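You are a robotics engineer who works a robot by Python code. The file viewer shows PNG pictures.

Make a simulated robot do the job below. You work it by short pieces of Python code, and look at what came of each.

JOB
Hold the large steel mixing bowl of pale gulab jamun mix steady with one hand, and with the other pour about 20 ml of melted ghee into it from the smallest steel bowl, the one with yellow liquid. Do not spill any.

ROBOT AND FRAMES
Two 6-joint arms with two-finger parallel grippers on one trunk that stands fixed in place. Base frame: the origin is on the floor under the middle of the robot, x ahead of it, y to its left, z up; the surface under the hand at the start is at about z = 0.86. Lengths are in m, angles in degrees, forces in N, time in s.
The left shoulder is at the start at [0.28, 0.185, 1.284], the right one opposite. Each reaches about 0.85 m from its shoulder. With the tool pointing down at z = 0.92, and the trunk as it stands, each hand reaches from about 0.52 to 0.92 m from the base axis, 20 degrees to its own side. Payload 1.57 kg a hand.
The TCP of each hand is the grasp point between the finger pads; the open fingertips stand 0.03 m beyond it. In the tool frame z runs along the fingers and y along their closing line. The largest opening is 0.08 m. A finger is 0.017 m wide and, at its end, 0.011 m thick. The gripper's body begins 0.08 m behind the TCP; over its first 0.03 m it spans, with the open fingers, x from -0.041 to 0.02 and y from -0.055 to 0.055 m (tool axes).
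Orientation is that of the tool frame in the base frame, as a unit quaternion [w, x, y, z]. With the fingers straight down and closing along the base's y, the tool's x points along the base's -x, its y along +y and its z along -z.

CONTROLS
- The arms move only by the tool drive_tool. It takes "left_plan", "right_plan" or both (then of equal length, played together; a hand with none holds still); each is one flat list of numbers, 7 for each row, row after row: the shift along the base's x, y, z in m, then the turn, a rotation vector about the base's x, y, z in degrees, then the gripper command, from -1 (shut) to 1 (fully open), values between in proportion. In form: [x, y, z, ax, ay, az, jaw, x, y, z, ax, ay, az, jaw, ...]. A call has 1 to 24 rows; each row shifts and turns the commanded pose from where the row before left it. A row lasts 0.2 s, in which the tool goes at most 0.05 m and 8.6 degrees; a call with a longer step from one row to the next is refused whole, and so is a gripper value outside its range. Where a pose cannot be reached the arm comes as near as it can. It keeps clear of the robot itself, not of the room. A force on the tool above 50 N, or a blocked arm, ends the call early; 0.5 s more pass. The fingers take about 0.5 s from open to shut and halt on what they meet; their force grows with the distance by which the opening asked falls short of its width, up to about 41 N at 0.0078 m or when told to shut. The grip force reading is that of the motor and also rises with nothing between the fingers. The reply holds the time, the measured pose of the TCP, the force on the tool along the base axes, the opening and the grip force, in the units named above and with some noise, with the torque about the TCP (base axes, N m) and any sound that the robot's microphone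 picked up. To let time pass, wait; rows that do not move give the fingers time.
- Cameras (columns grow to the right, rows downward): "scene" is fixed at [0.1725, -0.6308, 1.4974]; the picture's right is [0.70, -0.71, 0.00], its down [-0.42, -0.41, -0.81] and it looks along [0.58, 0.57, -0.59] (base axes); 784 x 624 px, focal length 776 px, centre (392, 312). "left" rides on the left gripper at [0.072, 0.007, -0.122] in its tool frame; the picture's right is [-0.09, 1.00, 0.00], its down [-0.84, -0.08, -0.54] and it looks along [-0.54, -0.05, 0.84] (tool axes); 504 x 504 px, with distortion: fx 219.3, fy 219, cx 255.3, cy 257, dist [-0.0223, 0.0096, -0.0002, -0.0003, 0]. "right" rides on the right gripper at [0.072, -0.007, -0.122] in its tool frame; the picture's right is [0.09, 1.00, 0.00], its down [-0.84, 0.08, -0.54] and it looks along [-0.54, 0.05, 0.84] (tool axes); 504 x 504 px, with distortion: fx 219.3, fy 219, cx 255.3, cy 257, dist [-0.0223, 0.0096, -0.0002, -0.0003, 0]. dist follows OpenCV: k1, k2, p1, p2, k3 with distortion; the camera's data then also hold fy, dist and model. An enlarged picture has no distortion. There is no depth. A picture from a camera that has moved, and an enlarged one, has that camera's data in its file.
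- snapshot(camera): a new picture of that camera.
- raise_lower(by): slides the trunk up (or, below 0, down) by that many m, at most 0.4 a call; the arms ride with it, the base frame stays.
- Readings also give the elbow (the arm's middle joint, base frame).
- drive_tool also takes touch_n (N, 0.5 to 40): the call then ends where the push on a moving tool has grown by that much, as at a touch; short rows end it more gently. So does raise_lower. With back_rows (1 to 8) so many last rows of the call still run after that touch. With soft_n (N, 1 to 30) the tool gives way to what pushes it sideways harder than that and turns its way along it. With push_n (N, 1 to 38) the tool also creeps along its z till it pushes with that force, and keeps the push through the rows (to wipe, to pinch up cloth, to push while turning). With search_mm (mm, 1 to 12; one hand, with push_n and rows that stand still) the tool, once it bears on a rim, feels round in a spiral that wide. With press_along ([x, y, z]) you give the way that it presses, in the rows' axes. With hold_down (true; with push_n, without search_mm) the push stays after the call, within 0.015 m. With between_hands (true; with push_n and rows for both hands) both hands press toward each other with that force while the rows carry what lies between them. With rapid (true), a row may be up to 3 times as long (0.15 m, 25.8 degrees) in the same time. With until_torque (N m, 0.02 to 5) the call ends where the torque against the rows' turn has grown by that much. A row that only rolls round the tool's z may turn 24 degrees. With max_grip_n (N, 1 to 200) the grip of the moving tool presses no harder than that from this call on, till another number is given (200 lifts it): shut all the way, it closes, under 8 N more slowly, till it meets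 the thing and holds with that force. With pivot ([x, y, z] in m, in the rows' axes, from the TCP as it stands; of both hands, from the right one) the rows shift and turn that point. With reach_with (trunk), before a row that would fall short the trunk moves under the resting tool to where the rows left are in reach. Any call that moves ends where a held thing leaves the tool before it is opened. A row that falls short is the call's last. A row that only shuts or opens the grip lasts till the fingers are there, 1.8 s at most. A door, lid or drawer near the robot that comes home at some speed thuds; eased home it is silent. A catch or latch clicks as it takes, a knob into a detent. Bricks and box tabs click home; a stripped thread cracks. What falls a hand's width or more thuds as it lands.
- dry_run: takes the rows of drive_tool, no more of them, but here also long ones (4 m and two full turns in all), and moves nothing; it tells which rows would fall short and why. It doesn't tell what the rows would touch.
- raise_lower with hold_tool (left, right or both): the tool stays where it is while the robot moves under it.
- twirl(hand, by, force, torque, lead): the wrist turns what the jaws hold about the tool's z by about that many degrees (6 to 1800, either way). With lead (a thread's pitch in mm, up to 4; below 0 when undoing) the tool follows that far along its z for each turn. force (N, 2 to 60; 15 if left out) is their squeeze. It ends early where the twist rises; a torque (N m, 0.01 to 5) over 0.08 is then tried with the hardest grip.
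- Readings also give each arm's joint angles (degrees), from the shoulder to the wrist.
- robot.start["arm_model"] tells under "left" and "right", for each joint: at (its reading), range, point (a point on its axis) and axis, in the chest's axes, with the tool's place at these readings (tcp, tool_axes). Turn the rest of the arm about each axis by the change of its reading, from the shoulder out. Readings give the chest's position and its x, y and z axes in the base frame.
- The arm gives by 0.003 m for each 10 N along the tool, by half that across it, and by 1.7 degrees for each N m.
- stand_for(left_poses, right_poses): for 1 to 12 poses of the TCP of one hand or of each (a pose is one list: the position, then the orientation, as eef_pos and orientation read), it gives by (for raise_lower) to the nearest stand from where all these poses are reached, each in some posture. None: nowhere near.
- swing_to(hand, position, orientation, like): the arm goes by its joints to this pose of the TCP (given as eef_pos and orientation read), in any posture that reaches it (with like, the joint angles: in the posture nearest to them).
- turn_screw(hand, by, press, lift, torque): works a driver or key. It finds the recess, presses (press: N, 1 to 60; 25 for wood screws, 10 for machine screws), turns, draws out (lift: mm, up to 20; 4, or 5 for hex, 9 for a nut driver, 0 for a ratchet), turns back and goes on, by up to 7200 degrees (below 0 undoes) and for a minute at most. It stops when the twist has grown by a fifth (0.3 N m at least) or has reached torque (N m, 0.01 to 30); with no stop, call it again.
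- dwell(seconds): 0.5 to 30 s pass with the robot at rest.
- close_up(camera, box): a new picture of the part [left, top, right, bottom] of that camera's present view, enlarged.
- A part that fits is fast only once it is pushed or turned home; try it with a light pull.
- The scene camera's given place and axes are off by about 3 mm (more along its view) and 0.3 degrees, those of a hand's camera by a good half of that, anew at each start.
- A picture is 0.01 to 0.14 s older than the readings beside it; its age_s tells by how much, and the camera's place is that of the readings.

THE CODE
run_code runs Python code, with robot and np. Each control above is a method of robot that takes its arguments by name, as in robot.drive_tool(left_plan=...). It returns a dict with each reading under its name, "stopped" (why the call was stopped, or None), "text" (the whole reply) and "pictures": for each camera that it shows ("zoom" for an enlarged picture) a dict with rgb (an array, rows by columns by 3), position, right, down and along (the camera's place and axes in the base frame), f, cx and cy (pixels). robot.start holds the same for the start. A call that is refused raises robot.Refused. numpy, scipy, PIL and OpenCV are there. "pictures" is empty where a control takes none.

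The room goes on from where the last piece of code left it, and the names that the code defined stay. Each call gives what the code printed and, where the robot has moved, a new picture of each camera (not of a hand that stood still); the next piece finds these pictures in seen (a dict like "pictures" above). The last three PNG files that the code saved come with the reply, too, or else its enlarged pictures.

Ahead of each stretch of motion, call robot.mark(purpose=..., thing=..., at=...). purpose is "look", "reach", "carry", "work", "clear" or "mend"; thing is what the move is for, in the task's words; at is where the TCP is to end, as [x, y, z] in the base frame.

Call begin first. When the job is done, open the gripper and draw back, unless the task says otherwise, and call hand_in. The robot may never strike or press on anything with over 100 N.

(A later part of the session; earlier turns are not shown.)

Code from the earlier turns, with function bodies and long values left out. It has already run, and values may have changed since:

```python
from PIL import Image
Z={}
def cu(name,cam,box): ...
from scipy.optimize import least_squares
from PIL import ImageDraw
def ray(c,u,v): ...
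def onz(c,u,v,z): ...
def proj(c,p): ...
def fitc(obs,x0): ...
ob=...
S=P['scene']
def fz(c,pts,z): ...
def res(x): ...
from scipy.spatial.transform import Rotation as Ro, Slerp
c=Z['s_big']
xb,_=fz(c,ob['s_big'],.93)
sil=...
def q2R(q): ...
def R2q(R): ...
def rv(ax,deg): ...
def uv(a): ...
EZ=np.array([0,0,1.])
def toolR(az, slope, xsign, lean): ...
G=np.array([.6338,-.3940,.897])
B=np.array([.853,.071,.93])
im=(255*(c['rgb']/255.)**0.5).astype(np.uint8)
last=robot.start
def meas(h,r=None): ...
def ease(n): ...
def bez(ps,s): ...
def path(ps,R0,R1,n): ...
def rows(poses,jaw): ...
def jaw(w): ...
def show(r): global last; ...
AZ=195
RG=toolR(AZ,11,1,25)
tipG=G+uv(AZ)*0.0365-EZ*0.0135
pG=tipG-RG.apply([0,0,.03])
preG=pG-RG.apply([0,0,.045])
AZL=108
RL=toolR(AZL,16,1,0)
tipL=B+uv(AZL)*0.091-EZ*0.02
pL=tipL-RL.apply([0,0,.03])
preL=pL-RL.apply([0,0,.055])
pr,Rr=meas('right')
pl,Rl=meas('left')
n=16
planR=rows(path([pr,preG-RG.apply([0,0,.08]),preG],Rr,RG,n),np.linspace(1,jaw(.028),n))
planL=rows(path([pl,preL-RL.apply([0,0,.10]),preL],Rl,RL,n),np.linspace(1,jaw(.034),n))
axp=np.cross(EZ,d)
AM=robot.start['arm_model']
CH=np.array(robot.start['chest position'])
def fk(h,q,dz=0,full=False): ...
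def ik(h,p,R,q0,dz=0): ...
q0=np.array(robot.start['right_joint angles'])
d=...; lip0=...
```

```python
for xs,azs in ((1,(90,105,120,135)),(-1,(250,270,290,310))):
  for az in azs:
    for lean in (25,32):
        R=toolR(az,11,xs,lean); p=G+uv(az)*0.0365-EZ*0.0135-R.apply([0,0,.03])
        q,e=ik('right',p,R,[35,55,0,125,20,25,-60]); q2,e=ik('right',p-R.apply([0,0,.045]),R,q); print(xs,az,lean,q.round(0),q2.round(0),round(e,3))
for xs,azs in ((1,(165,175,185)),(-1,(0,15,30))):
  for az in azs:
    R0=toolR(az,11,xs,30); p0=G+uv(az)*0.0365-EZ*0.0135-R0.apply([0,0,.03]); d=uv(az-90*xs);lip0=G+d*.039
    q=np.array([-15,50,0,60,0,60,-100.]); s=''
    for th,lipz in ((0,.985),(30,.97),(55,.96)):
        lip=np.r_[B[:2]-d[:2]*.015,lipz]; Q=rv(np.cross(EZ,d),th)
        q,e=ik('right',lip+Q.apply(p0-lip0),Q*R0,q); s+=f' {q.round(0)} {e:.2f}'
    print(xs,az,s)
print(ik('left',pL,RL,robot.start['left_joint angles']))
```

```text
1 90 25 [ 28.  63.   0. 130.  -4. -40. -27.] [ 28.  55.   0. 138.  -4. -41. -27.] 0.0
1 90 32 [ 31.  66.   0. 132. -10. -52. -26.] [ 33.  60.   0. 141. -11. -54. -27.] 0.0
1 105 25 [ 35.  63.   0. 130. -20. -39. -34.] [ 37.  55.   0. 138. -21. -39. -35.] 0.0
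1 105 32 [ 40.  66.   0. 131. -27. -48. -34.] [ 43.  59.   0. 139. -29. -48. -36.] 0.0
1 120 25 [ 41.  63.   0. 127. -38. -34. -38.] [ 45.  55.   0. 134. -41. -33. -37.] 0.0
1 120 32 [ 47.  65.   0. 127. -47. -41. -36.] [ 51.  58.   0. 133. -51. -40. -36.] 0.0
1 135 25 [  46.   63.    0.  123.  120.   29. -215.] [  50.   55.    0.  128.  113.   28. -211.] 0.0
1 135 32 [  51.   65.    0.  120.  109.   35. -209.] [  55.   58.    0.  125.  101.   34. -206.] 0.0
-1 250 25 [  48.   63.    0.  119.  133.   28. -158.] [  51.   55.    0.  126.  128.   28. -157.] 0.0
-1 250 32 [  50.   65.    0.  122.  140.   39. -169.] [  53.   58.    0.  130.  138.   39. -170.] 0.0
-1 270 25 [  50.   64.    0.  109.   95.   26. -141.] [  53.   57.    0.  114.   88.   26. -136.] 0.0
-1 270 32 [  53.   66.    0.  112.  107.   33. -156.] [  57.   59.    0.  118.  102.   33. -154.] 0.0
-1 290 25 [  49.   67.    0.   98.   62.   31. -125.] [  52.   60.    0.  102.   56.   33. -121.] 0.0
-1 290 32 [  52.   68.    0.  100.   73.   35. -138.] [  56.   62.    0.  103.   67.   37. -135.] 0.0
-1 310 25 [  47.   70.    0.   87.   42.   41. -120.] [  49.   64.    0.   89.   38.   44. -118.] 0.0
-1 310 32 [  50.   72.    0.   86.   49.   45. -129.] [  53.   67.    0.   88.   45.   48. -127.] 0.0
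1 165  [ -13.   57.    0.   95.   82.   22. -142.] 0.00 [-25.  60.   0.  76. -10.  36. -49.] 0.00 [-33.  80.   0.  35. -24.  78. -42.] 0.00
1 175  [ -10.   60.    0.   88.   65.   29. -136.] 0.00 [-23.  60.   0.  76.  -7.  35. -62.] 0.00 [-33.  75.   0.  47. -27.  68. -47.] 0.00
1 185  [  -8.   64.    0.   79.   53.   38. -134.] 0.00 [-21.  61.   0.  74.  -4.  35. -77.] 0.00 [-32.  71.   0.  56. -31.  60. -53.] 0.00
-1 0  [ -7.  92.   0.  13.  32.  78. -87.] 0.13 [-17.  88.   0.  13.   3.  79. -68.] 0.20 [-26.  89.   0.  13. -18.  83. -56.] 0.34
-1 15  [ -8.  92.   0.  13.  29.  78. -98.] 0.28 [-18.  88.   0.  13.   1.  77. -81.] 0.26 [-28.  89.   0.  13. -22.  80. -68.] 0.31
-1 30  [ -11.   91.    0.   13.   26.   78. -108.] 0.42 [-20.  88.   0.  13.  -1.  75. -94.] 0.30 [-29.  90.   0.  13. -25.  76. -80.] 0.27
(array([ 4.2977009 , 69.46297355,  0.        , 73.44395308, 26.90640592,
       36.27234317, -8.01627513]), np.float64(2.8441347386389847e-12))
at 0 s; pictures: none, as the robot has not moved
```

```python
for dz in (-.15,-.2):
  for az in (135,150,165,180):
    for lean in (28,35):
        R=toolR(az,11,1,lean); p=G+uv(az)*0.0365-EZ*0.0135-R.apply([0,0,.03])
        q,e=ik('right',p,R,[45,35,0,120,40,35,-160],dz); q2,e=ik('right',p-R.apply([0,0,.045]),R,q,dz); print(dz,az,lean,q.round(0),q2.round(0),round(e,3))
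  for az in (175,185,195):
    R0=toolR(az,11,1,32); p0=G+uv(az)*0.0365-EZ*0.0135-R0.apply([0,0,.03]); d=uv(az-90);lip0=G+d*.039
    q=np.array([-15,50,0,60,0,60,-100.]); s=''
    for th,lipz in ((0,.985),(30,.97),(55,.96)):
        lip=np.r_[B[:2]-d[:2]*.02,lipz]; Q=rv(np.cross(EZ,d),th)
        q,e=ik('right',lip+Q.apply(p0-lip0),Q*R0,q,dz); s+=f' {q.round(0)} {e:.2f}'
    print(az,s,fk('right',q,dz,True)[1][5].round(3))
  q,e=ik('left',pL,RL,robot.start['left_joint angles'],dz); print(q.round(0),np.round(fk('left',q,dz,True)[1],3))
for z in (1.15,1.18,1.2): print(z,onz(S,195,352,z).round(3),onz(S,78,260,z).round(3))
cu('r_trunk','right',[240,0,440,110]);
```

```text
-0.15 135 28 [  48.   36.    0.  132.   84.   29. -176.] [  52.   28.    0.  133.   70.   31. -165.] 0.0
-0.15 135 35 [  53.   39.    0.  130.   82.   36. -180.] [  58.   32.    0.  131.   71.   39. -172.] 0.0
-0.15 150 28 [  51.   38.    0.  124.   61.   35. -170.] [  54.   32.    0.  124.   52.   39. -162.] 0.0
-0.15 150 35 [  54.   42.    0.  121.   61.   42. -173.] [  58.   36.    0.  120.   53.   47. -167.] 0.0
-0.15 165 28 [  51.   41.    0.  116.   45.   42. -168.] [  54.   36.    0.  114.   39.   48. -163.] 0.0
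-0.15 165 35 [  54.   45.    0.  111.   45.   50. -170.] [  57.   41.    0.  108.   40.   56. -166.] 0.0
-0.15 180 28 [  50.   45.    0.  106.   34.   50. -170.] [  53.   41.    0.  104.   30.   57. -167.] 0.0
-0.15 180 35 [  52.   49.    0.  100.   34.   59. -170.] [  55.   46.    0.   96.   30.   66. -168.] 0.0
175  [  -8.   42.    0.   91.   49.   40. -116.] 0.00 [-21.  44.   0.  76.  -2.  51. -68.] 0.00 [-31.  58.   0.  51. -24.  78. -55.] 0.00 [0.779 0.121 1.217]
185  [  -6.   47.    0.   81.   44.   50. -120.] 0.00 [-20.  46.   0.  73.   0.  52. -81.] 0.00 [-31.  55.   0.  58. -26.  71. -63.] 0.00 [0.772 0.107 1.217]
195  [  -5.   53.    0.   69.   39.   61. -124.] 0.00 [-18.  48.   0.  69.   2.  54. -94.] 0.00 [-30.  52.   0.  63. -27.  64. -71.] 0.00 [0.767 0.092 1.217]
[ 4. 51.  0. 79. 21. 48. -0.] [[0.28  0.185 1.034]
 [0.28  0.185 1.134]
 [0.357 0.191 1.196]
 [0.557 0.206 1.314]
 [0.651 0.213 1.282]
 [0.803 0.224 1.155]
 [0.809 0.206 1.088]]
-0.2 135 28 [  48.   26.    0.  132.   69.   31. -159.] [  52.   19.    0.  132.   57.   36. -149.] 0.0
-0.2 135 35 [  53.   30.    0.  131.   72.   38. -167.] [  58.   23.    0.  131.   61.   43. -159.] 0.0
-0.2 150 28 [  51.   30.    0.  124.   52.   39. -159.] [  54.   24.    0.  123.   45.   45. -153.] 0.0
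-0.2 150 35 [  54.   34.    0.  121.   54.   46. -164.] [  58.   29.    0.  120.   47.   52. -159.] 0.0
-0.2 165 28 [  51.   34.    0.  116.   40.   48. -161.] [  54.   29.    0.  113.   35.   54. -157.] 0.0
-0.2 165 35 [  54.   38.    0.  111.   42.   55. -164.] [  57.   35.    0.  108.   37.   62. -161.] 0.0
-0.2 180 28 [  50.   38.    0.  107.   31.   56. -165.] [  53.   35.    0.  103.   28.   63. -163.] 0.0
-0.2 180 35 [  52.   43.    0.  101.   32.   64. -167.] [  55.   40.    0.   96.   29.   71. -164.] 0.0
175  [  -8.   37.    0.   89.   43.   45. -109.] 0.00 [-21.  41.   0.  72.  -2.  58. -68.] 0.00 [-31.  56.   0.  45. -24.  85. -58.] 0.00 [0.779 0.121 1.217]
185  [  -6.   42.    0.   79.   40.   55. -115.] 0.00 [-20.  42.   0.  69.   0.  59. -81.] 0.00 [-31.  52.   0.  53. -25.  77. -66.] 0.00 [0.772 0.107 1.217]
195  [  -5.   49.    0.   66.   37.   66. -119.] 0.00 [-18.  45.   0.  65.   2.  61. -94.] 0.00 [-30.  49.   0.  59. -26.  70. -75.] 0.00 [0.767 0.092 1.217]
[ 4. 46.  0. 77. 19. 54.  3.] [[0.28  0.185 0.984]
 [0.28  0.185 1.084]
 [0.351 0.19  1.152]
 [0.541 0.205 1.286]
 [0.638 0.212 1.264]
 [0.803 0.224 1.155]
 [0.809 0.206 1.088]]
1.15 [ 0.38  -0.228  1.15 ] [ 0.381 -0.053  1.15 ]
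1.18 [ 0.363 -0.263  1.18 ] [ 0.363 -0.103  1.18 ]
1.2 [ 0.351 -0.286  1.2  ] [ 0.351 -0.136  1.2  ]
r_trunk (504, 504, 3) {'position': array([ 0.4715, -0.2882,  1.3244]), 'right': array([-0.0915,  0.9958,  0.    ]), 'down': array([0.8371, 0.0769, 0.5415]), 'along': array([ 0.5393,  0.0496, -0.8406]), 'f': 545.5, 'cx': 38.2, 'cy': 646.8, 'age_s': 0.048}
at 0 s; pictures: r_trunk.png
```

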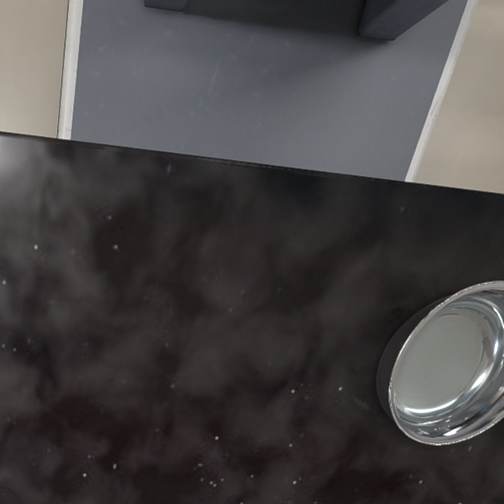

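```python
AZ=165; LEAN=30
RG=toolR(AZ,11,1,LEAN)
tipG=G+uv(AZ)*0.0355-EZ*0.013
pG=tipG-RG.apply([0,0,.03]); preG=pG-RG.apply([0,0,.045])
AZL=85
RL=toolR(AZL,16,1,8)
tipL=B+uv(AZL)*0.090-EZ*0.02
pL=tipL-RL.apply([0,0,.03]); preL=pL-RL.apply([0,0,.055])
print(ik('left',pL,RL,[4,46,0,77,19,54,3],-.2),ik('left',preL,RL,[4,46,0,77,19,54,3],-.2))
robot.mark(purpose='reach',thing='smallest steel bowl of ghee and the large mixing bowl',at=preG.tolist())
show(robot.raise_lower(by=-0.2))
pr,Rr=meas('right'); pl,Rl=meas('left')
n=16
planR=rows(path([pr,preG-RG.apply([0,0,.03]),preG],Rr,RG,n),np.linspace(1,jaw(.026),n))
planL=rows(path([pl,pl+[.08,.02,.05],preL+[-.05,0,.035],preL],Rl,RL,n),np.linspace(1,jaw(.034),n))
print(np.linalg.norm(np.array(planR).reshape(-1,7)[:,3:6],axis=1).max())
print(robot.dry_run(left_plan=planL,right_plan=planR)['text'])
```

```text
(array([  4.97376657,  51.72324243,   0.        ,  66.6144654 ,
        20.22128888,  57.92869327, -19.10421456]), np.float64(3.633265576152237e-15)) (array([  6.65647432,  47.17626142,   0.        ,  64.8464513 ,
        19.12322816,  64.38775775, -18.31568289]), np.float64(4.0861995896779724e-14))
time: 2.9
left_eef_pos: [0.558, 0.1196, 0.9642]
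left_orientation: [0.0, 0.0, 1.0, 0.001]
left_ft_force: [-0.4, -0.2, -0.4]
left_moment: [-0.02, -0.03, 0.0]
left_gripper_width: 0.0799
left_gripper_force: 0.1
left_joint angles: [-13.1, 8.7, 0.0, 135.0, 0.0, 36.2, 13.0]
left_elbow: [0.3583, 0.1661, 1.4038]
right_eef_pos: [0.5438, -0.2822, 1.0021]
right_orientation: [0.001, 0.0, 1.0, 0.0]
right_ft_force: [0.8, -0.6, 0.4]
right_moment: [0.02, 0.0, -0.02]
right_gripper_width: 0.0802
right_gripper_force: 0.0
right_joint angles: [20.2, 2.7, 0.0, 132.7, 0.0, 44.5, -20.2]
right_elbow: [0.329, -0.2037, 1.412]
trunk travel left (down, up): [-0.679, 0.311]
chest position: [0.2799, 0.0005, 1.0836]
chest axes: [[1.0, 0.0, 0.0], [0.0, 1.0, 0.0], [0.0, 0.0, 1.0]]
8.113174223835093
every row is in reach
at 3 s; pictures: scene, right, left
```

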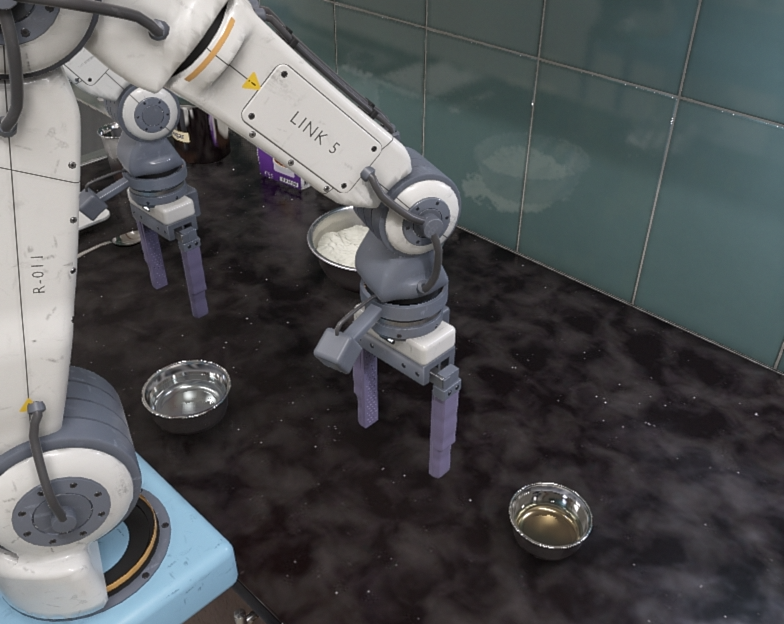

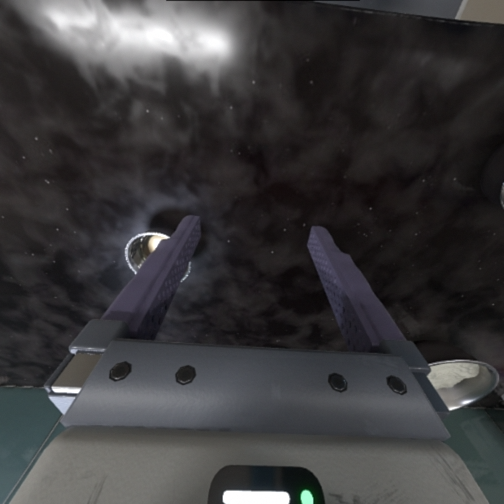

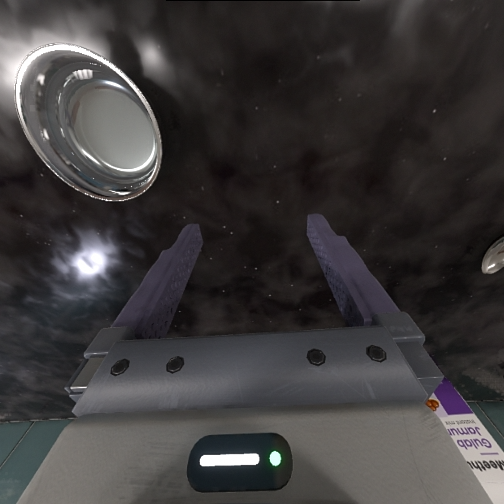

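```python
show(robot.drive_tool(left_plan=planL,right_plan=planR))
print(preG,preL)
for h,R in (('right',RG),('left',RL)): print(np.degrees((meas(h)[1]*R.inv()).as_rotvec()))
def boxaround(cam,ctr,rad,pad=1.15):
    c=robot.snapshot(camera=cam)['pictures'][cam]
    pts=np.array([ctr+uv(a)*rad-EZ*dz for a in range(0,360,20) for dz in (0,.02)]); u=proj(c,pts)
    lo,hi=u.min(0),u.max(0); m=(lo+hi)/2; s=(hi-lo).max()/2*pad; H,W=c['rgb'].shape[:2]
    return [int(max(0,m[0]-s)),int(max(0,m[1]-s)),int(min(W,m[0]+s)),int(min(H,m[1]+s))]
def big(n,k=2,g=.7):
    z=Z[n]; im=Image.fromarray((255*(z['rgb']/255.)**g).astype(np.uint8)); im=im.resize((im.width*k,im.height*k),Image.LANCZOS); im.save(n+'.png'); return im
cu('r2','right',boxaround('right',G,.04)); big('r2')
cu('l2','left',boxaround('left',B,.1,1.05)); big('l2');
```

```text
time: 6.4
left_eef_pos: [0.8501, 0.1856, 0.9895]
left_orientation: [0.063, 0.033, 0.987, -0.142]
left_ft_force: [-0.4, 0.1, 0.4]
left_moment: [0.0, -0.02, 0.0]
left_gripper_width: 0.034
left_gripper_force: 0.0
left_joint angles: [6.8, 47.2, 0.0, 65.2, 19.3, 64.0, -18.7]
left_elbow: [0.545, 0.2159, 1.2804]
right_eef_pos: [0.5767, -0.4171, 0.947]
right_orientation: [0.261, -0.606, 0.747, 0.082]
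right_ft_force: [-0.2, -1.8, -1.0]
right_moment: [-0.03, 0.03, 0.02]
right_gripper_width: 0.0258
right_gripper_force: 0.1
right_joint angles: [55.0, 30.8, 0.0, 111.6, 36.1, 56.2, -158.5]
right_elbow: [0.3948, -0.35, 1.3503]
left joints allow a turn about the tool's z of: [150.0, -190.0]
right joints allow a turn about the tool's z of: [330.0, -10.0]
trunk travel left (down, up): [-0.679, 0.311]
chest position: [0.2799, 0.0005, 1.0836]
chest axes: [[1.0, 0.0, -0.0001], [0.0, 1.0, 0.0], [0.0001, 0.0, 1.0]]
[ 0.57783281 -0.41782649  0.94775856] [0.85108143 0.18480143 0.99091207]
[-0.1247703  -0.1478355   0.09050769]
[-4.07431726e-02  1.08071814e-05  4.15761131e-02]
r2 (504, 504, 3) {'position': array([ 0.5395, -0.5349,  1.0182]), 'right': array([-0.9557,  0.1739, -0.2373]), 'down': array([-0.1211,  0.5024,  0.8561]), 'along': array([ 0.2682,  0.847 , -0.4591]), 'f': 1073.7, 'cx': 440.8, 'cy': 557.9, 'age_s': 0.026}
l2 (504, 504, 3) {'position': array([0.7671, 0.2311, 1.0937]), 'right': array([ 0.1753,  0.9491, -0.2617]), 'down': array([0.7574, 0.0398, 0.6518]), 'along': array([ 0.6289, -0.3125, -0.7119]), 'f': 525.1, 'cx': 473.0, 'cy': 434.9, 'age_s': 0.055}
at 6 s; pictures: scene, right, left, r2.png, l2.png
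```

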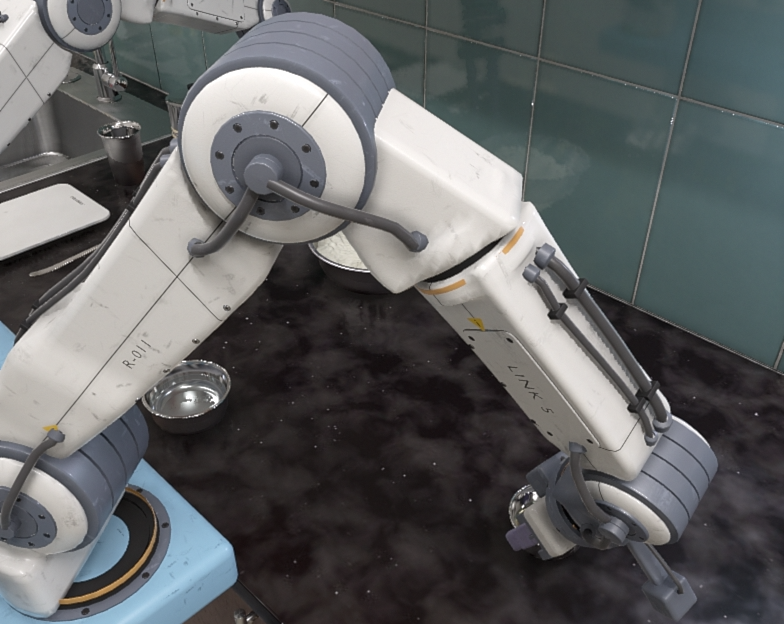

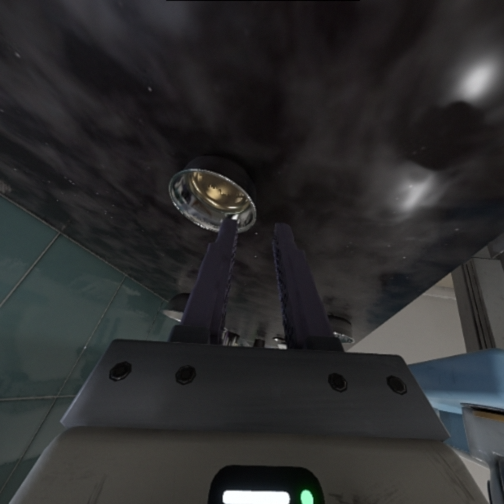

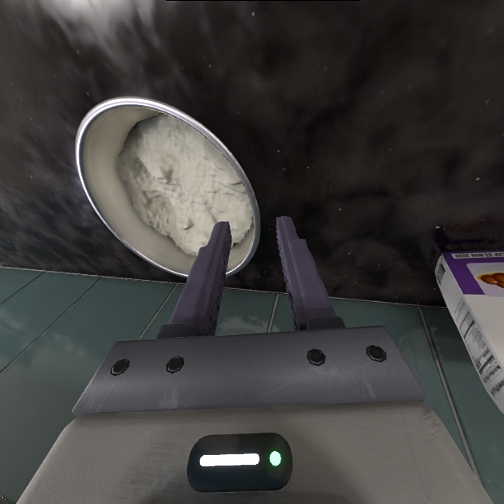

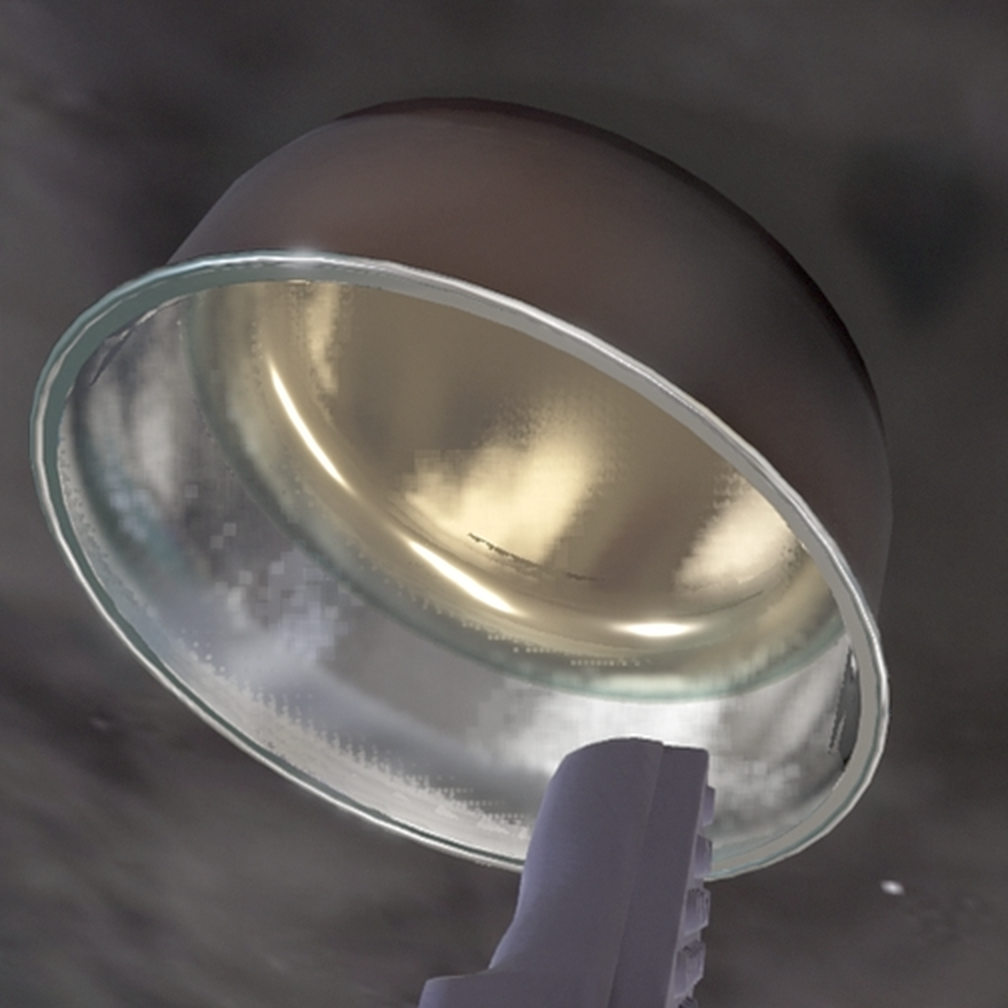

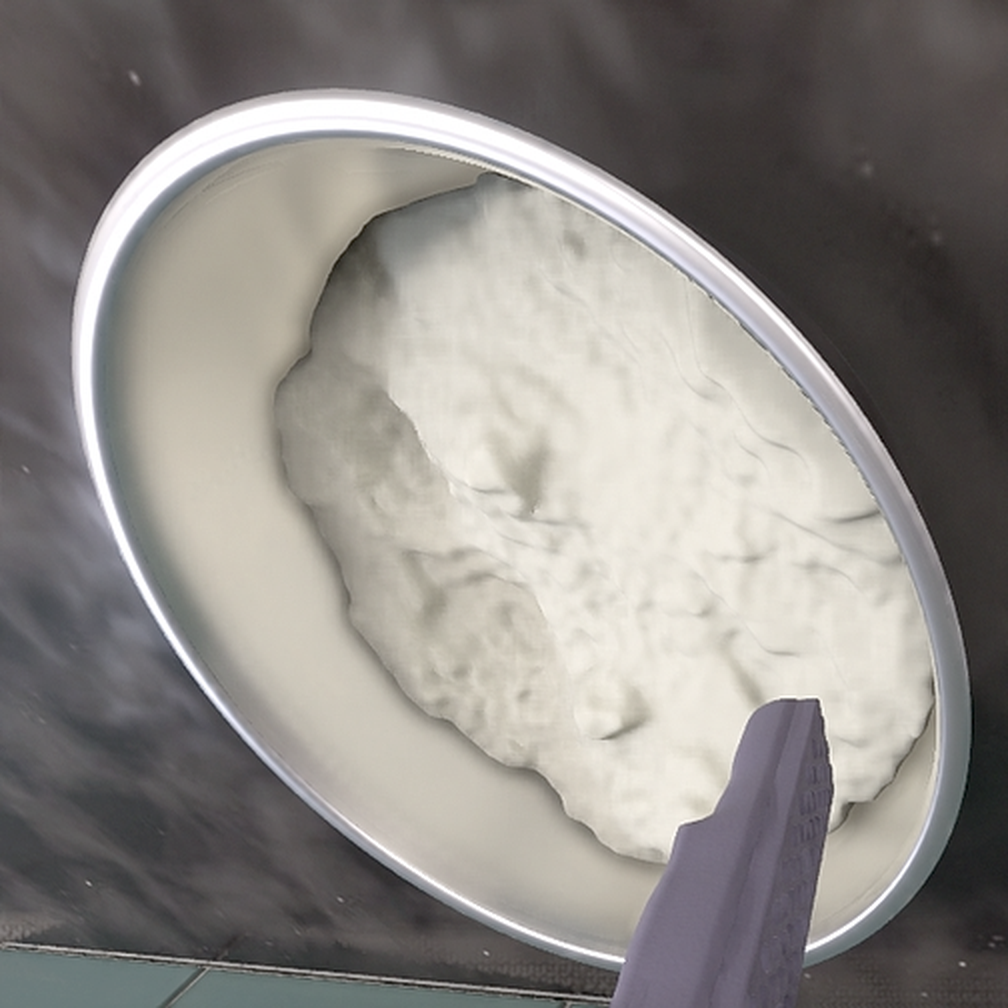

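```python
c=Z['r2']
o2=np.array([(29,430),(45,360),(100,298),(170,264),(280,248),(400,262),(500,292),(600,339),(700,405),(790,485),(850,565),(880,635),(890,700),(870,785),(820,840),(720,879),(520,873),(400,838),(300,787),(200,715),(110,625),(55,535)])/2
i2=np.array([(57,430),(75,375),(120,327),(200,290),(300,280),(400,294),(500,324),(600,371),(700,438),(790,528),(845,620),(860,700),(840,775),(790,825),(720,848)])/2
l2=np.array([(177,320),(185,390),(215,465),(262,530),(330,590),(400,635),(470,668),(550,694),(620,703),(700,701),(780,682),(835,648)])/2
s2=np.array([(172,258),(215,200),(270,152),(340,116),(440,96),(540,108),(640,143),(720,192),(800,270),(855,350),(885,440),(891,520),(880,610)])/2
for z in (.894,.896,.897,.898): print(z,fz(c,o2,z)[0].round(4),fz(c,i2,z)[0].round(4))
print(fz(c,o2,.8965)[1],fz(c,i2,.897)[1])
xi=fz(c,i2,.897)[0]
for z in (.874,.876,.878): print(z,fz(c,l2,z))
r=least_squares(lambda x:(np.linalg.norm(np.array([onz(c,u,v,x[0]) for u,v in l2])[:,:2]-xi[:2],axis=1)-x[1])*1000,[.877,.035]);print('liq',r.x,r.fun.round(2))
for z in np.arange(.858,.897,.002):
    q=np.array([onz(c,u,v,z) for u,v in s2]); d=np.hypot(q[:,0]-xi[0],q[:,1]-xi[1])*1000
    print(round(z,3),d.min().round(1),d.round(1))
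c=Z['l2']
ob2=np.array([(72,350),(90,245),(150,155),(240,102),(330,88),(450,104),(560,150),(680,228),(800,342),(900,475),(955,600),(972,720),(950,840),(890,925),(810,964),(600,964),(450,913),(330,832),(220,718),(130,575),(85,450)])/2
ib2=np.array([(103,350),(150,225),(240,160),(350,139),(450,155),(560,200),(680,272),(800,383),(880,505),(925,620),(937,720),(920,840),(870,905)])/2
for z in (.926,.928,.93,.932): print(z,fz(c,ob2,z)[0].round(4),fz(c,ib2,z)[0].round(4))
print(fz(c,ob2,.93)[1],fz(c,ib2,.93)[1])
# check fingertips
for h,n,w in (('right','r2',.0258),('left','l2',.034)):
    p,R=meas(h); print(h,2*proj(Z[n],np.array([p+R.apply([x,-w/2,.03]) for x in (.0085,-.0085)])))
```

```text
0.894 [ 0.6376 -0.3928  0.0418] [ 0.6377 -0.3933  0.0385]
0.896 [ 0.636  -0.3951  0.0411] [ 0.6361 -0.3956  0.0379]
0.897 [ 0.6352 -0.3962  0.0408] [ 0.6353 -0.3968  0.0376]
0.898 [ 0.6344 -0.3974  0.0404] [ 0.6345 -0.3979  0.0373]
[-0.08 -0.04 -0.07  0.04  0.23  0.25  0.22  0.06 -0.11  0.02  0.03 -0.14
 -0.24 -0.16 -0.05 -0.11  0.16  0.67  0.23 -0.29 -0.27 -0.36] [ 0.32  0.18 -0.04 -0.03 -0.05 -0.22 -0.24 -0.21 -0.07  0.08  0.31  0.31
  0.33  0.18 -0.85]
0.874 (array([ 0.63813679, -0.39319671,  0.03564116]), array([-0.49, -0.3 ,  0.27,  0.64,  0.36,  0.08, -0.13, -0.12, -0.54,
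       -0.53,  0.13,  0.65]))
0.876 (array([ 0.63676873, -0.39516209,  0.03514683]), array([-0.48, -0.3 ,  0.27,  0.63,  0.35,  0.08, -0.13, -0.12, -0.53,
       -0.53,  0.13,  0.64]))
0.878 (array([ 0.63540068, -0.39712746,  0.0346525 ]), array([-0.48, -0.3 ,  0.26,  0.62,  0.35,  0.08, -0.13, -0.12, -0.52,
       -0.52,  0.12,  0.63]))
liq [0.87779825 0.03470696] [-0.19 -0.02  0.49  0.8   0.46  0.12 -0.16 -0.22 -0.7  -0.75 -0.16  0.33]
0.858 24.0 [45.  38.7 33.6 29.7 26.7 24.7 24.  24.1 25.2 27.9 31.7 36.8 45.2]
0.86 25.8 [43.6 37.8 33.3 30.1 27.8 26.3 25.8 25.9 26.6 28.6 31.8 36.2 43.9]
0.862 27.6 [42.3 37.  33.2 30.6 28.9 27.9 27.6 27.6 28.  29.5 31.9 35.6 42.6]
0.864 29.4 [41.1 36.4 33.2 31.2 30.2 29.5 29.4 29.4 29.5 30.5 32.2 35.2 41.4]
0.866 31.0 [40.  35.9 33.3 31.9 31.5 31.2 31.2 31.1 31.  31.6 32.7 35.  40.3]
0.868 32.6 [39.  35.5 33.5 32.8 32.8 32.8 33.  32.9 32.6 32.8 33.2 34.8 39.4]
0.87 33.7 [38.1 35.2 33.9 33.7 34.3 34.5 34.8 34.7 34.1 34.  33.9 34.8 38.5]
0.872 34.4 [37.3 35.2 34.4 34.7 35.7 36.2 36.6 36.5 35.7 35.3 34.7 35.  37.8]
0.874 35.1 [36.7 35.2 35.1 35.8 37.2 37.9 38.4 38.2 37.4 36.6 35.5 35.3 37.3]
0.876 35.4 [36.3 35.4 35.8 37.  38.8 39.7 40.2 40.  39.  38.  36.5 35.7 36.9]
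0.878 35.7 [36.  35.7 36.7 38.3 40.3 41.4 42.  41.8 40.7 39.5 37.6 36.2 36.6]
0.88 35.8 [35.8 36.2 37.6 39.6 41.9 43.1 43.8 43.6 42.4 41.  38.7 36.9 36.5]
0.882 35.8 [35.8 36.8 38.7 41.  43.5 44.9 45.6 45.4 44.1 42.5 40.  37.7 36.5]
0.884 36.0 [36.  37.5 39.8 42.4 45.2 46.6 47.4 47.2 45.8 44.1 41.2 38.6 36.7]
0.886 36.3 [36.3 38.4 41.  43.9 46.8 48.4 49.1 48.9 47.5 45.6 42.6 39.6 37.1]
0.888 36.8 [36.8 39.4 42.3 45.4 48.5 50.1 50.9 50.7 49.3 47.3 44.  40.7 37.6]
0.89 37.5 [37.5 40.4 43.7 46.9 50.2 51.9 52.7 52.5 51.  48.9 45.5 41.9 38.2]
0.892 38.2 [38.2 41.6 45.1 48.5 51.9 53.7 54.5 54.3 52.7 50.6 47.  43.1 39. ]
0.894 39.1 [39.1 42.8 46.6 50.1 53.6 55.5 56.3 56.1 54.5 52.2 48.5 44.5 39.9]
0.896 40.1 [40.1 44.1 48.1 51.8 55.4 57.2 58.1 57.9 56.3 53.9 50.1 45.9 40.9]
0.926 [0.8608 0.0704 0.1007] [0.8601 0.0713 0.0937]
0.928 [0.8597 0.0723 0.0995] [0.859  0.0732 0.0926]
0.93 [0.8585 0.0742 0.0983] [0.8579 0.0751 0.0915]
0.932 [0.8574 0.0761 0.0971] [0.8568 0.077  0.0903]
[-0.84 -0.71 -0.45  0.09  0.39  0.66  0.29 -0.05 -0.32  0.49  0.79  0.26
 -0.01  0.09 -1.59 -2.58  2.01  2.44  0.79 -0.68 -1.06] [ 0.23 -0.   -0.22  0.08 -0.12 -0.53  0.05  0.72  0.3  -0.02 -0.74  0.42
 -0.17]
right [[746.18628767 710.6739216 ]
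 [734.34553006 910.31333124]]
left [[822.09715789 682.11449765]
 [838.52838088 779.28766251]]
at 6 s; pictures: none, as the robot has not moved
```

```python
for h,w in (('right',.0258),('left',.034)):
    n='t'+h; cu(n,h,[200,195,312,307]); im=big(n); p,R=meas(h); dr=ImageDraw.Draw(im)
    for s in (-1,1):
        u=2*proj(Z[n],np.array([p+R.apply([x,s*w/2,z]) for x,z in ((.0085,-.02),(.0085,.03),(-.0085,.03),(-.0085,-.02))])); print(h,u.round())
        dr.line([tuple(a) for a in u],fill=(255,0,0))
    im.save(n+'.png')
```

```text
tright (504, 504, 3) {'position': array([ 0.5395, -0.5349,  1.0182]), 'right': array([-0.9557,  0.1739, -0.2373]), 'down': array([-0.1211,  0.5024,  0.8561]), 'along': array([ 0.2682,  0.847 , -0.4591]), 'f': 982.6, 'cx': 248.8, 'cy': 279.0, 'age_s': 0.026}
right [[330. 501.]
 [374. 187.]
 [363. 370.]
 [319. 720.]]
right [[747. 533.]
 [683. 213.]
 [656. 393.]
 [706. 748.]]
tleft (504, 504, 3) {'position': array([0.7671, 0.2311, 1.0937]), 'right': array([ 0.1753,  0.9491, -0.2617]), 'down': array([0.7574, 0.0398, 0.6518]), 'along': array([ 0.6289, -0.3125, -0.7119]), 'f': 982.6, 'cx': 248.8, 'cy': 279.0, 'age_s': 0.055}
left [[186. 530.]
 [266. 207.]
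 [296. 389.]
 [232. 748.]]
left [[743. 485.]
 [678. 170.]
 [687. 356.]
 [750. 709.]]
at 6 s; pictures: tright.png, tleft.png
```

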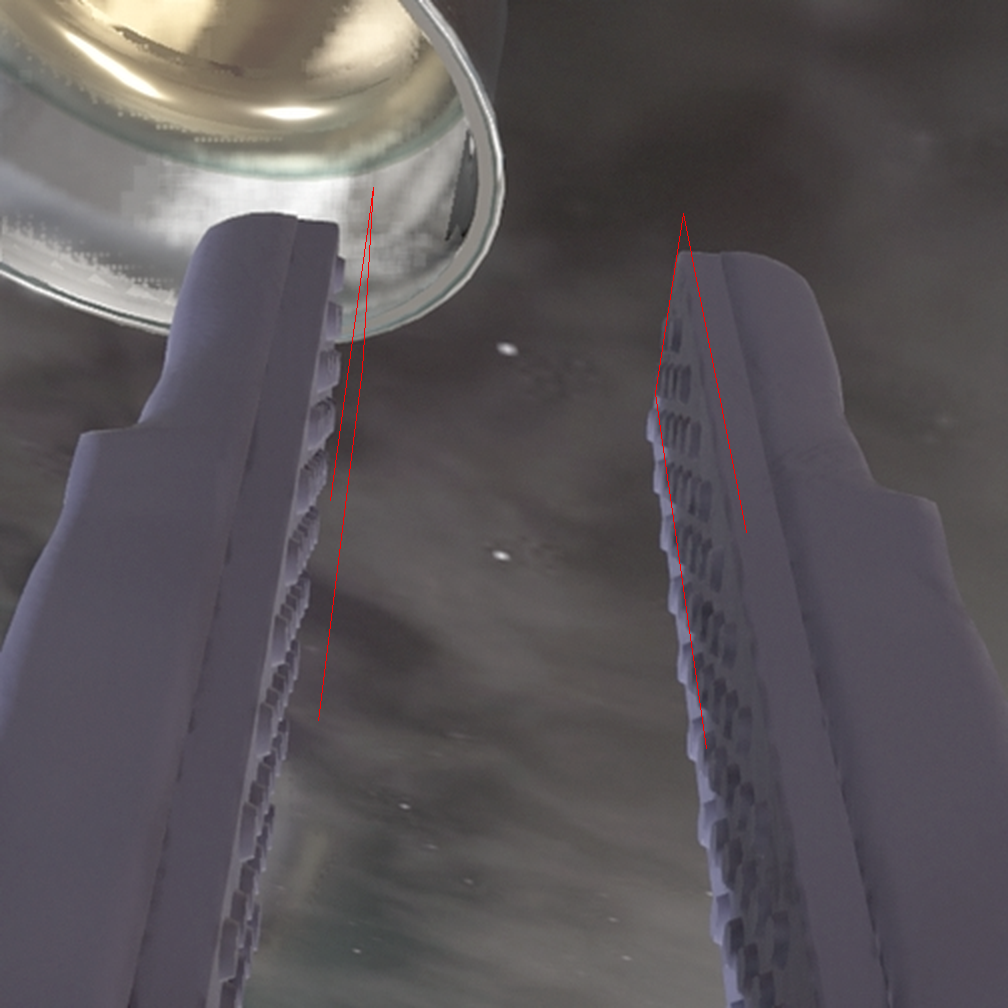

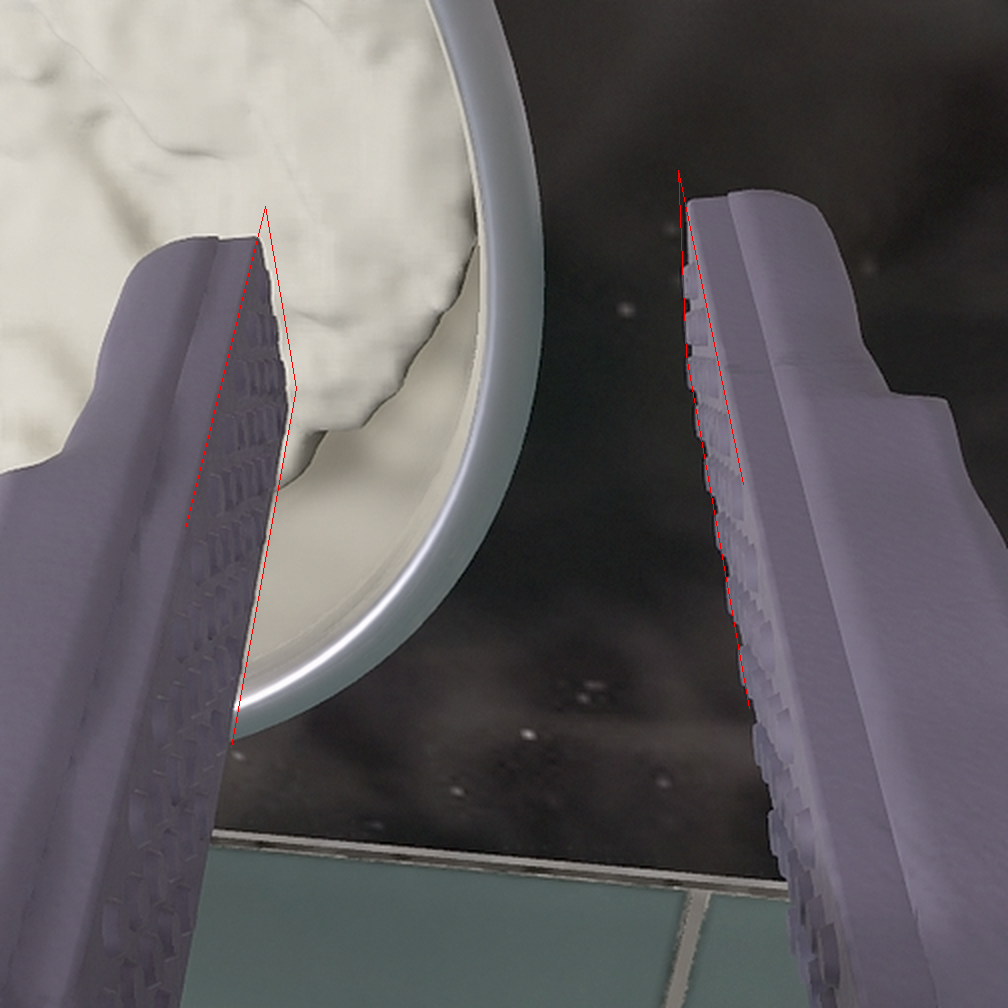

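```python
G=np.array([.6332,-.3957,.8973]); B=np.array([.856,.0722,.93])
def avgpose(n=6):
    rs=[robot.snapshot(camera='right') for _ in range(n)]
    if 'left_eef_pos' not in rs[0]: return {h:meas(h) for h in ('left','right')}
    return {h:(np.mean([r[h+'_eef_pos'] for r in rs],0),Ro.concatenate([q2R(r[h+'_orientation']) for r in rs]).mean()) for h in ('left','right')}
A=avgpose(); print({h:A[h][0] for h in A})
tipG=G+uv(AZ)*0.0358-EZ*0.013-uv(AZ+90)*.005; pG=tipG-RG.apply([0,0,.03])
tipL=B+uv(AZL)*0.090-EZ*0.020; pL=tipL-RL.apply([0,0,.03])
n=7
robot.mark(purpose='reach',thing='rims of the large mixing bowl and the ghee bowl',at=pG.tolist())
show(robot.drive_tool(left_plan=rows(path([A['left'][0],pL],RL,RL,n),jaw(.024)),right_plan=rows(path([A['right'][0],pG],RG,RG,n),jaw(.020))))
print(pL,pG)
for h in ('right','left'):
    cu('t'+h,h,[180,180,330,330]); big('t'+h)
```

```text
{'left': array([0.8501, 0.1856, 0.9895]), 'right': array([ 0.5767, -0.4171,  0.947 ])}
time: 8.2
left_eef_pos: [0.8611, 0.1704, 0.9396]
left_orientation: [0.063, 0.033, 0.987, -0.142]
left_ft_force: [-0.2, -0.4, -0.3]
left_moment: [0.01, -0.01, -0.01]
left_gripper_width: 0.0242
left_gripper_force: 0.1
left_joint angles: [5.1, 52.4, 0.0, 65.3, 20.2, 58.5, -19.1]
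left_elbow: [0.5597, 0.2098, 1.2576]
right_eef_pos: [0.5915, -0.3954, 0.9108]
right_orientation: [0.261, -0.605, 0.747, 0.083]
right_ft_force: [0.5, 0.0, -1.0]
right_moment: [0.01, 0.0, 0.03]
right_gripper_width: 0.0198
right_gripper_force: 0.0
right_joint angles: [51.5, 34.7, 0.0, 114.6, 41.0, 49.7, -161.9]
right_elbow: [0.4179, -0.3536, 1.3336]
left joints allow a turn about the tool's z of: [150.0, -190.0]
right joints allow a turn about the tool's z of: [330.0, -10.0]
trunk travel left (down, up): [-0.679, 0.311]
chest position: [0.2799, 0.0004, 1.0836]
chest axes: [[1.0, 0.0, -0.0001], [0.0, 1.0, 0.0001], [0.0001, -0.0001, 1.0]]
[0.8603984 0.1703789 0.9385572] [ 0.59124322 -0.39481048  0.90980342]
tright (504, 504, 3) {'position': array([ 0.5537, -0.5129,  0.9817]), 'right': array([-0.9554,  0.1746, -0.238 ]), 'down': array([-0.121 ,  0.5036,  0.8554]), 'along': array([ 0.2693,  0.8461, -0.46  ]), 'f': 732.4, 'cx': 252.9, 'cy': 258.5, 'age_s': 0.026}
tleft (504, 504, 3) {'position': array([0.7768, 0.2159, 1.0426]), 'right': array([ 0.1759,  0.9488, -0.2624]), 'down': array([0.7578, 0.0396, 0.6512]), 'along': array([ 0.6283, -0.3134, -0.7121]), 'f': 732.4, 'cx': 252.9, 'cy': 258.5, 'age_s': 0.055}
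at 8 s; pictures: scene, right, left, tright.png, tleft.png
```

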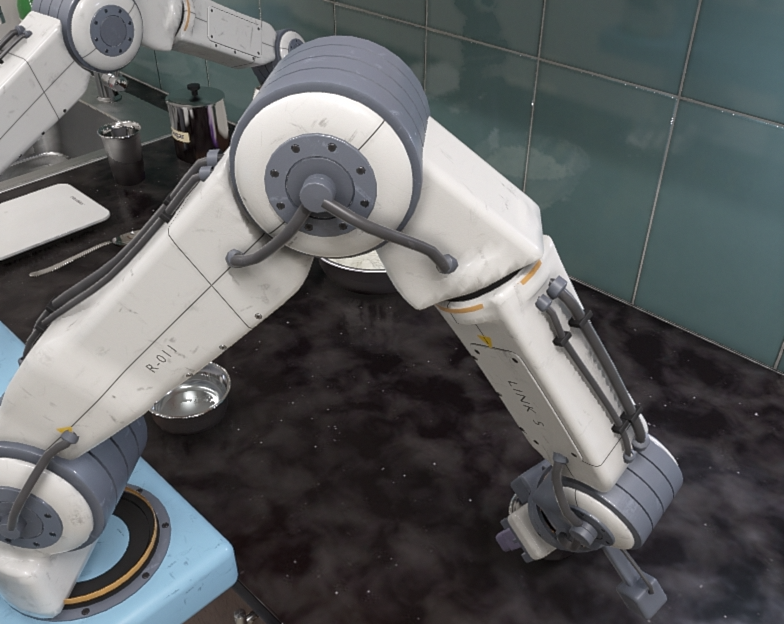

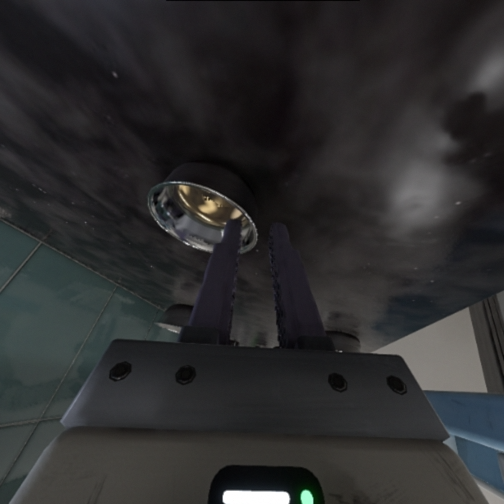

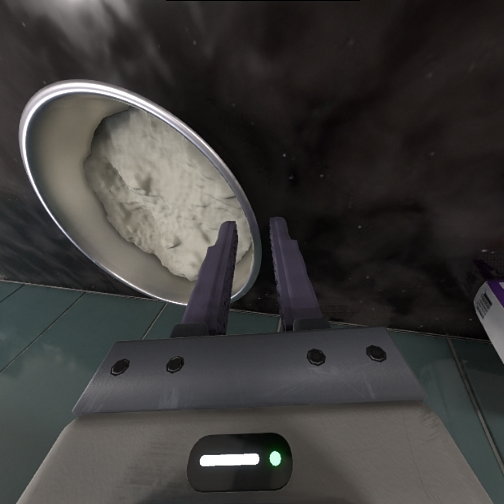

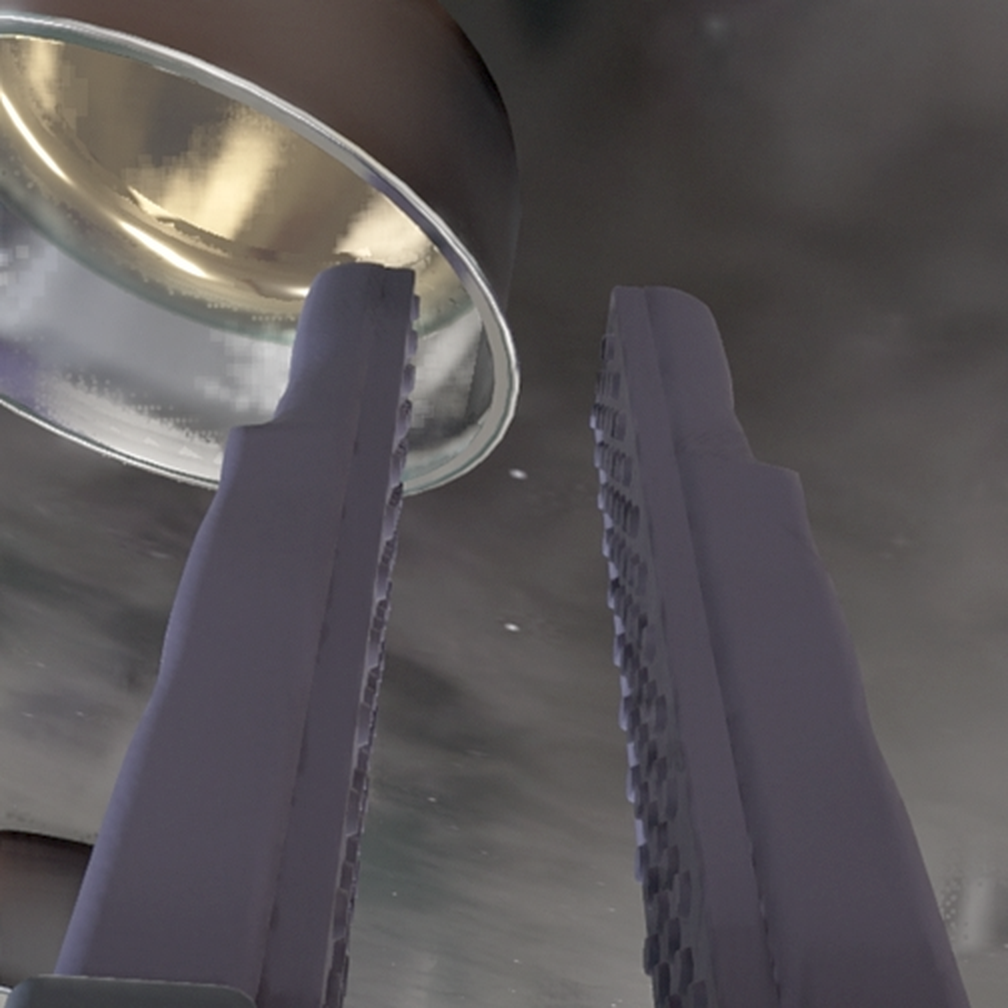

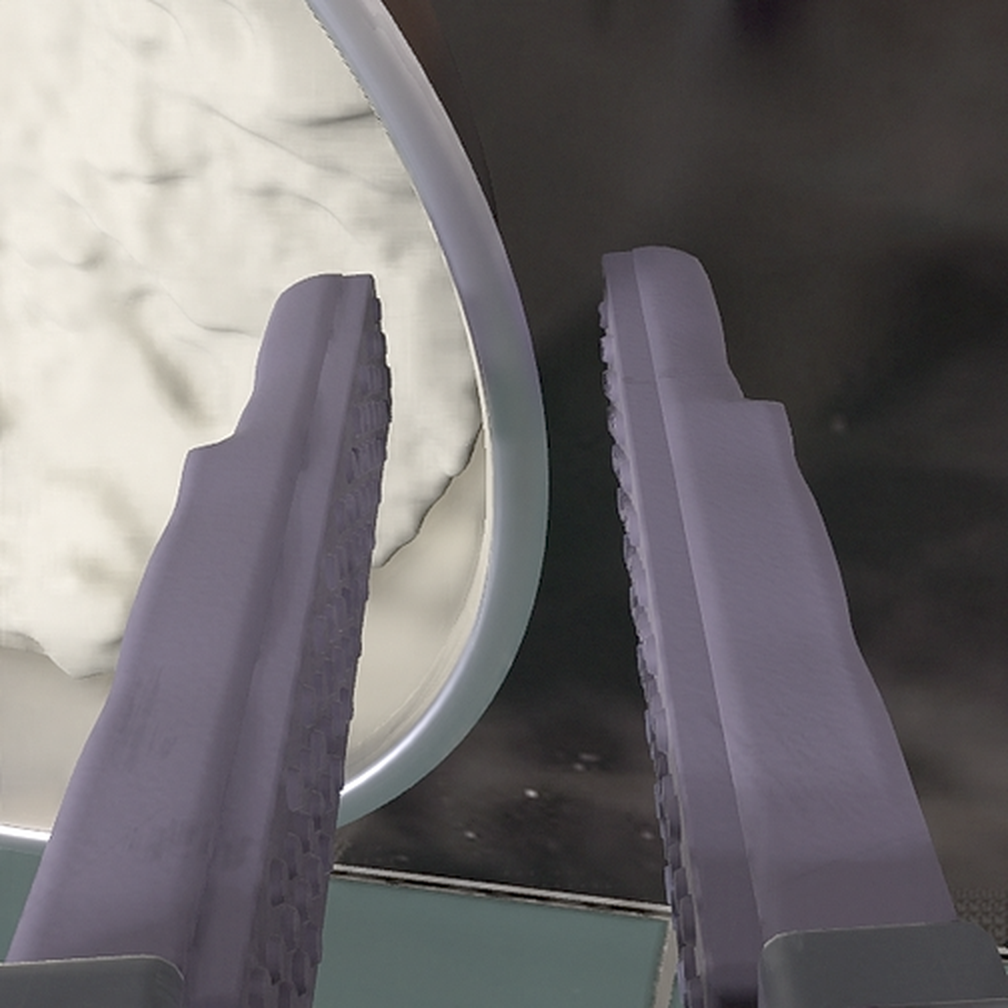

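```python
RB=[140,145,268,273]; LB=[10,60,270,320]
cu('r3','right',RB); big('r3'); cu('l3','left',LB); ref3=meas('right')
robot.mark(purpose='work',thing='hold the large steel mixing bowl steady',at=pL.tolist())
show(robot.drive_tool(left_plan=[0,0,0,0,0,0,-1],max_grip_n=15))
robot.mark(purpose='reach',thing='smallest steel bowl of ghee',at=pG.tolist())
show(robot.drive_tool(right_plan=[0,0,0,0,0,0,-1],max_grip_n=38))
cu('r4','right',RB); big('r4'); cu('l4','left',LB)
Image.fromarray(np.hstack([Z['l3']['rgb'],Z['l4']['rgb']])).save('l4.png'); big('r3'); big('r4');
```

```text
r3 (504, 504, 3) {'position': array([ 0.5537, -0.5129,  0.9817]), 'right': array([-0.9554,  0.1746, -0.238 ]), 'down': array([-0.121 ,  0.5036,  0.8554]), 'along': array([ 0.2693,  0.8461, -0.46  ]), 'f': 855.0, 'cx': 453.7, 'cy': 441.1, 'age_s': 0.026}
l3 (504, 504, 3) {'position': array([0.7768, 0.2159, 1.0426]), 'right': array([ 0.1759,  0.9488, -0.2624]), 'down': array([0.7578, 0.0396, 0.6512]), 'along': array([ 0.6283, -0.3134, -0.7121]), 'f': 419.4, 'cx': 475.0, 'cy': 381.6, 'age_s': 0.055}
time: 9.8
left_eef_pos: [0.8611, 0.1703, 0.9392]
left_orientation: [0.063, 0.036, 0.987, -0.143]
left_ft_force: [-0.7, -2.5, 0.4]
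left_mean force: [-0.33, -0.52, 0.01]
left_moment: [-0.13, 0.02, -0.09]
left_gripper_width: 0.007
left_gripper_force: 28.1
left_joint angles: [5.1, 52.6, 0.0, 64.8, 20.4, 58.9, -19.3]
left_elbow: [0.5618, 0.2096, 1.2521]
right_eef_pos: [0.5914, -0.3957, 0.9108]
right_orientation: [0.261, -0.606, 0.747, 0.082]
right_ft_force: [-0.2, 0.7, -0.1]
right_mean force: [-0.03, -0.15, -0.03]
right_moment: [0.0, 0.02, -0.01]
right_gripper_width: 0.0198
right_gripper_force: 0.1
right_joint angles: [51.6, 34.7, 0.0, 114.5, 41.0, 49.7, -161.9]
right_elbow: [0.4144, -0.3562, 1.3325]
left joints allow a turn about the tool's z of: [150.0, -190.0]
trunk travel left (down, up): [-0.679, 0.311]
chest position: [0.2798, 0.0004, 1.0836]
chest axes: [[1.0, -0.0001, 0.0], [0.0001, 1.0, 0.0001], [0.0, -0.0001, 1.0]]
time: 10.4
left_eef_pos: [0.8608, 0.1707, 0.9392]
left_orientation: [0.065, 0.034, 0.987, -0.144]
left_ft_force: [0.3, -0.8, 0.8]
left_mean force: [0.0, -1.65, 0.7]
left_moment: [-0.19, -0.03, 0.03]
left_gripper_width: 0.007
left_gripper_force: 28.9
left_joint angles: [5.2, 52.5, 0.0, 65.1, 20.5, 58.7, -19.3]
left_elbow: [0.5599, 0.2094, 1.2568]
right_eef_pos: [0.5917, -0.3958, 0.9113]
right_orientation: [0.261, -0.607, 0.746, 0.081]
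right_ft_force: [0.9, 0.6, 2.3]
right_mean force: [0.46, 0.14, 1.39]
right_moment: [-0.01, -0.17, 0.04]
right_gripper_width: 0.005
right_gripper_force: 40.5
right_joint angles: [51.6, 34.7, 0.0, 114.6, 41.3, 49.7, -162.3]
right_elbow: [0.4123, -0.3533, 1.3341]
right joints allow a turn about the tool's z of: [330.0, -10.0]
trunk travel left (down, up): [-0.679, 0.311]
chest position: [0.2799, 0.0004, 1.0837]
chest axes: [[1.0, 0.0, 0.0], [0.0, 1.0, 0.0], [0.0, 0.0, 1.0]]
r4 (504, 504, 3) {'position': array([ 0.5523, -0.5132,  0.9813]), 'right': array([-0.9546,  0.1721, -0.2428]), 'down': array([-0.1264,  0.5038,  0.8545]), 'along': array([ 0.2695,  0.8464, -0.4592]), 'f': 855.0, 'cx': 453.7, 'cy': 441.1, 'age_s': 0.054}
l4 (504, 504, 3) {'position': array([0.7771, 0.2159, 1.0443]), 'right': array([ 0.1752,  0.9479, -0.2661]), 'down': array([0.7575, 0.0428, 0.6515]), 'along': array([ 0.6289, -0.3157, -0.7105]), 'f': 419.4, 'cx': 475.0, 'cy': 381.6, 'age_s': 0.049}
at 11 s; pictures: scene, right, left, l4.png, r3.png, r4.png
```

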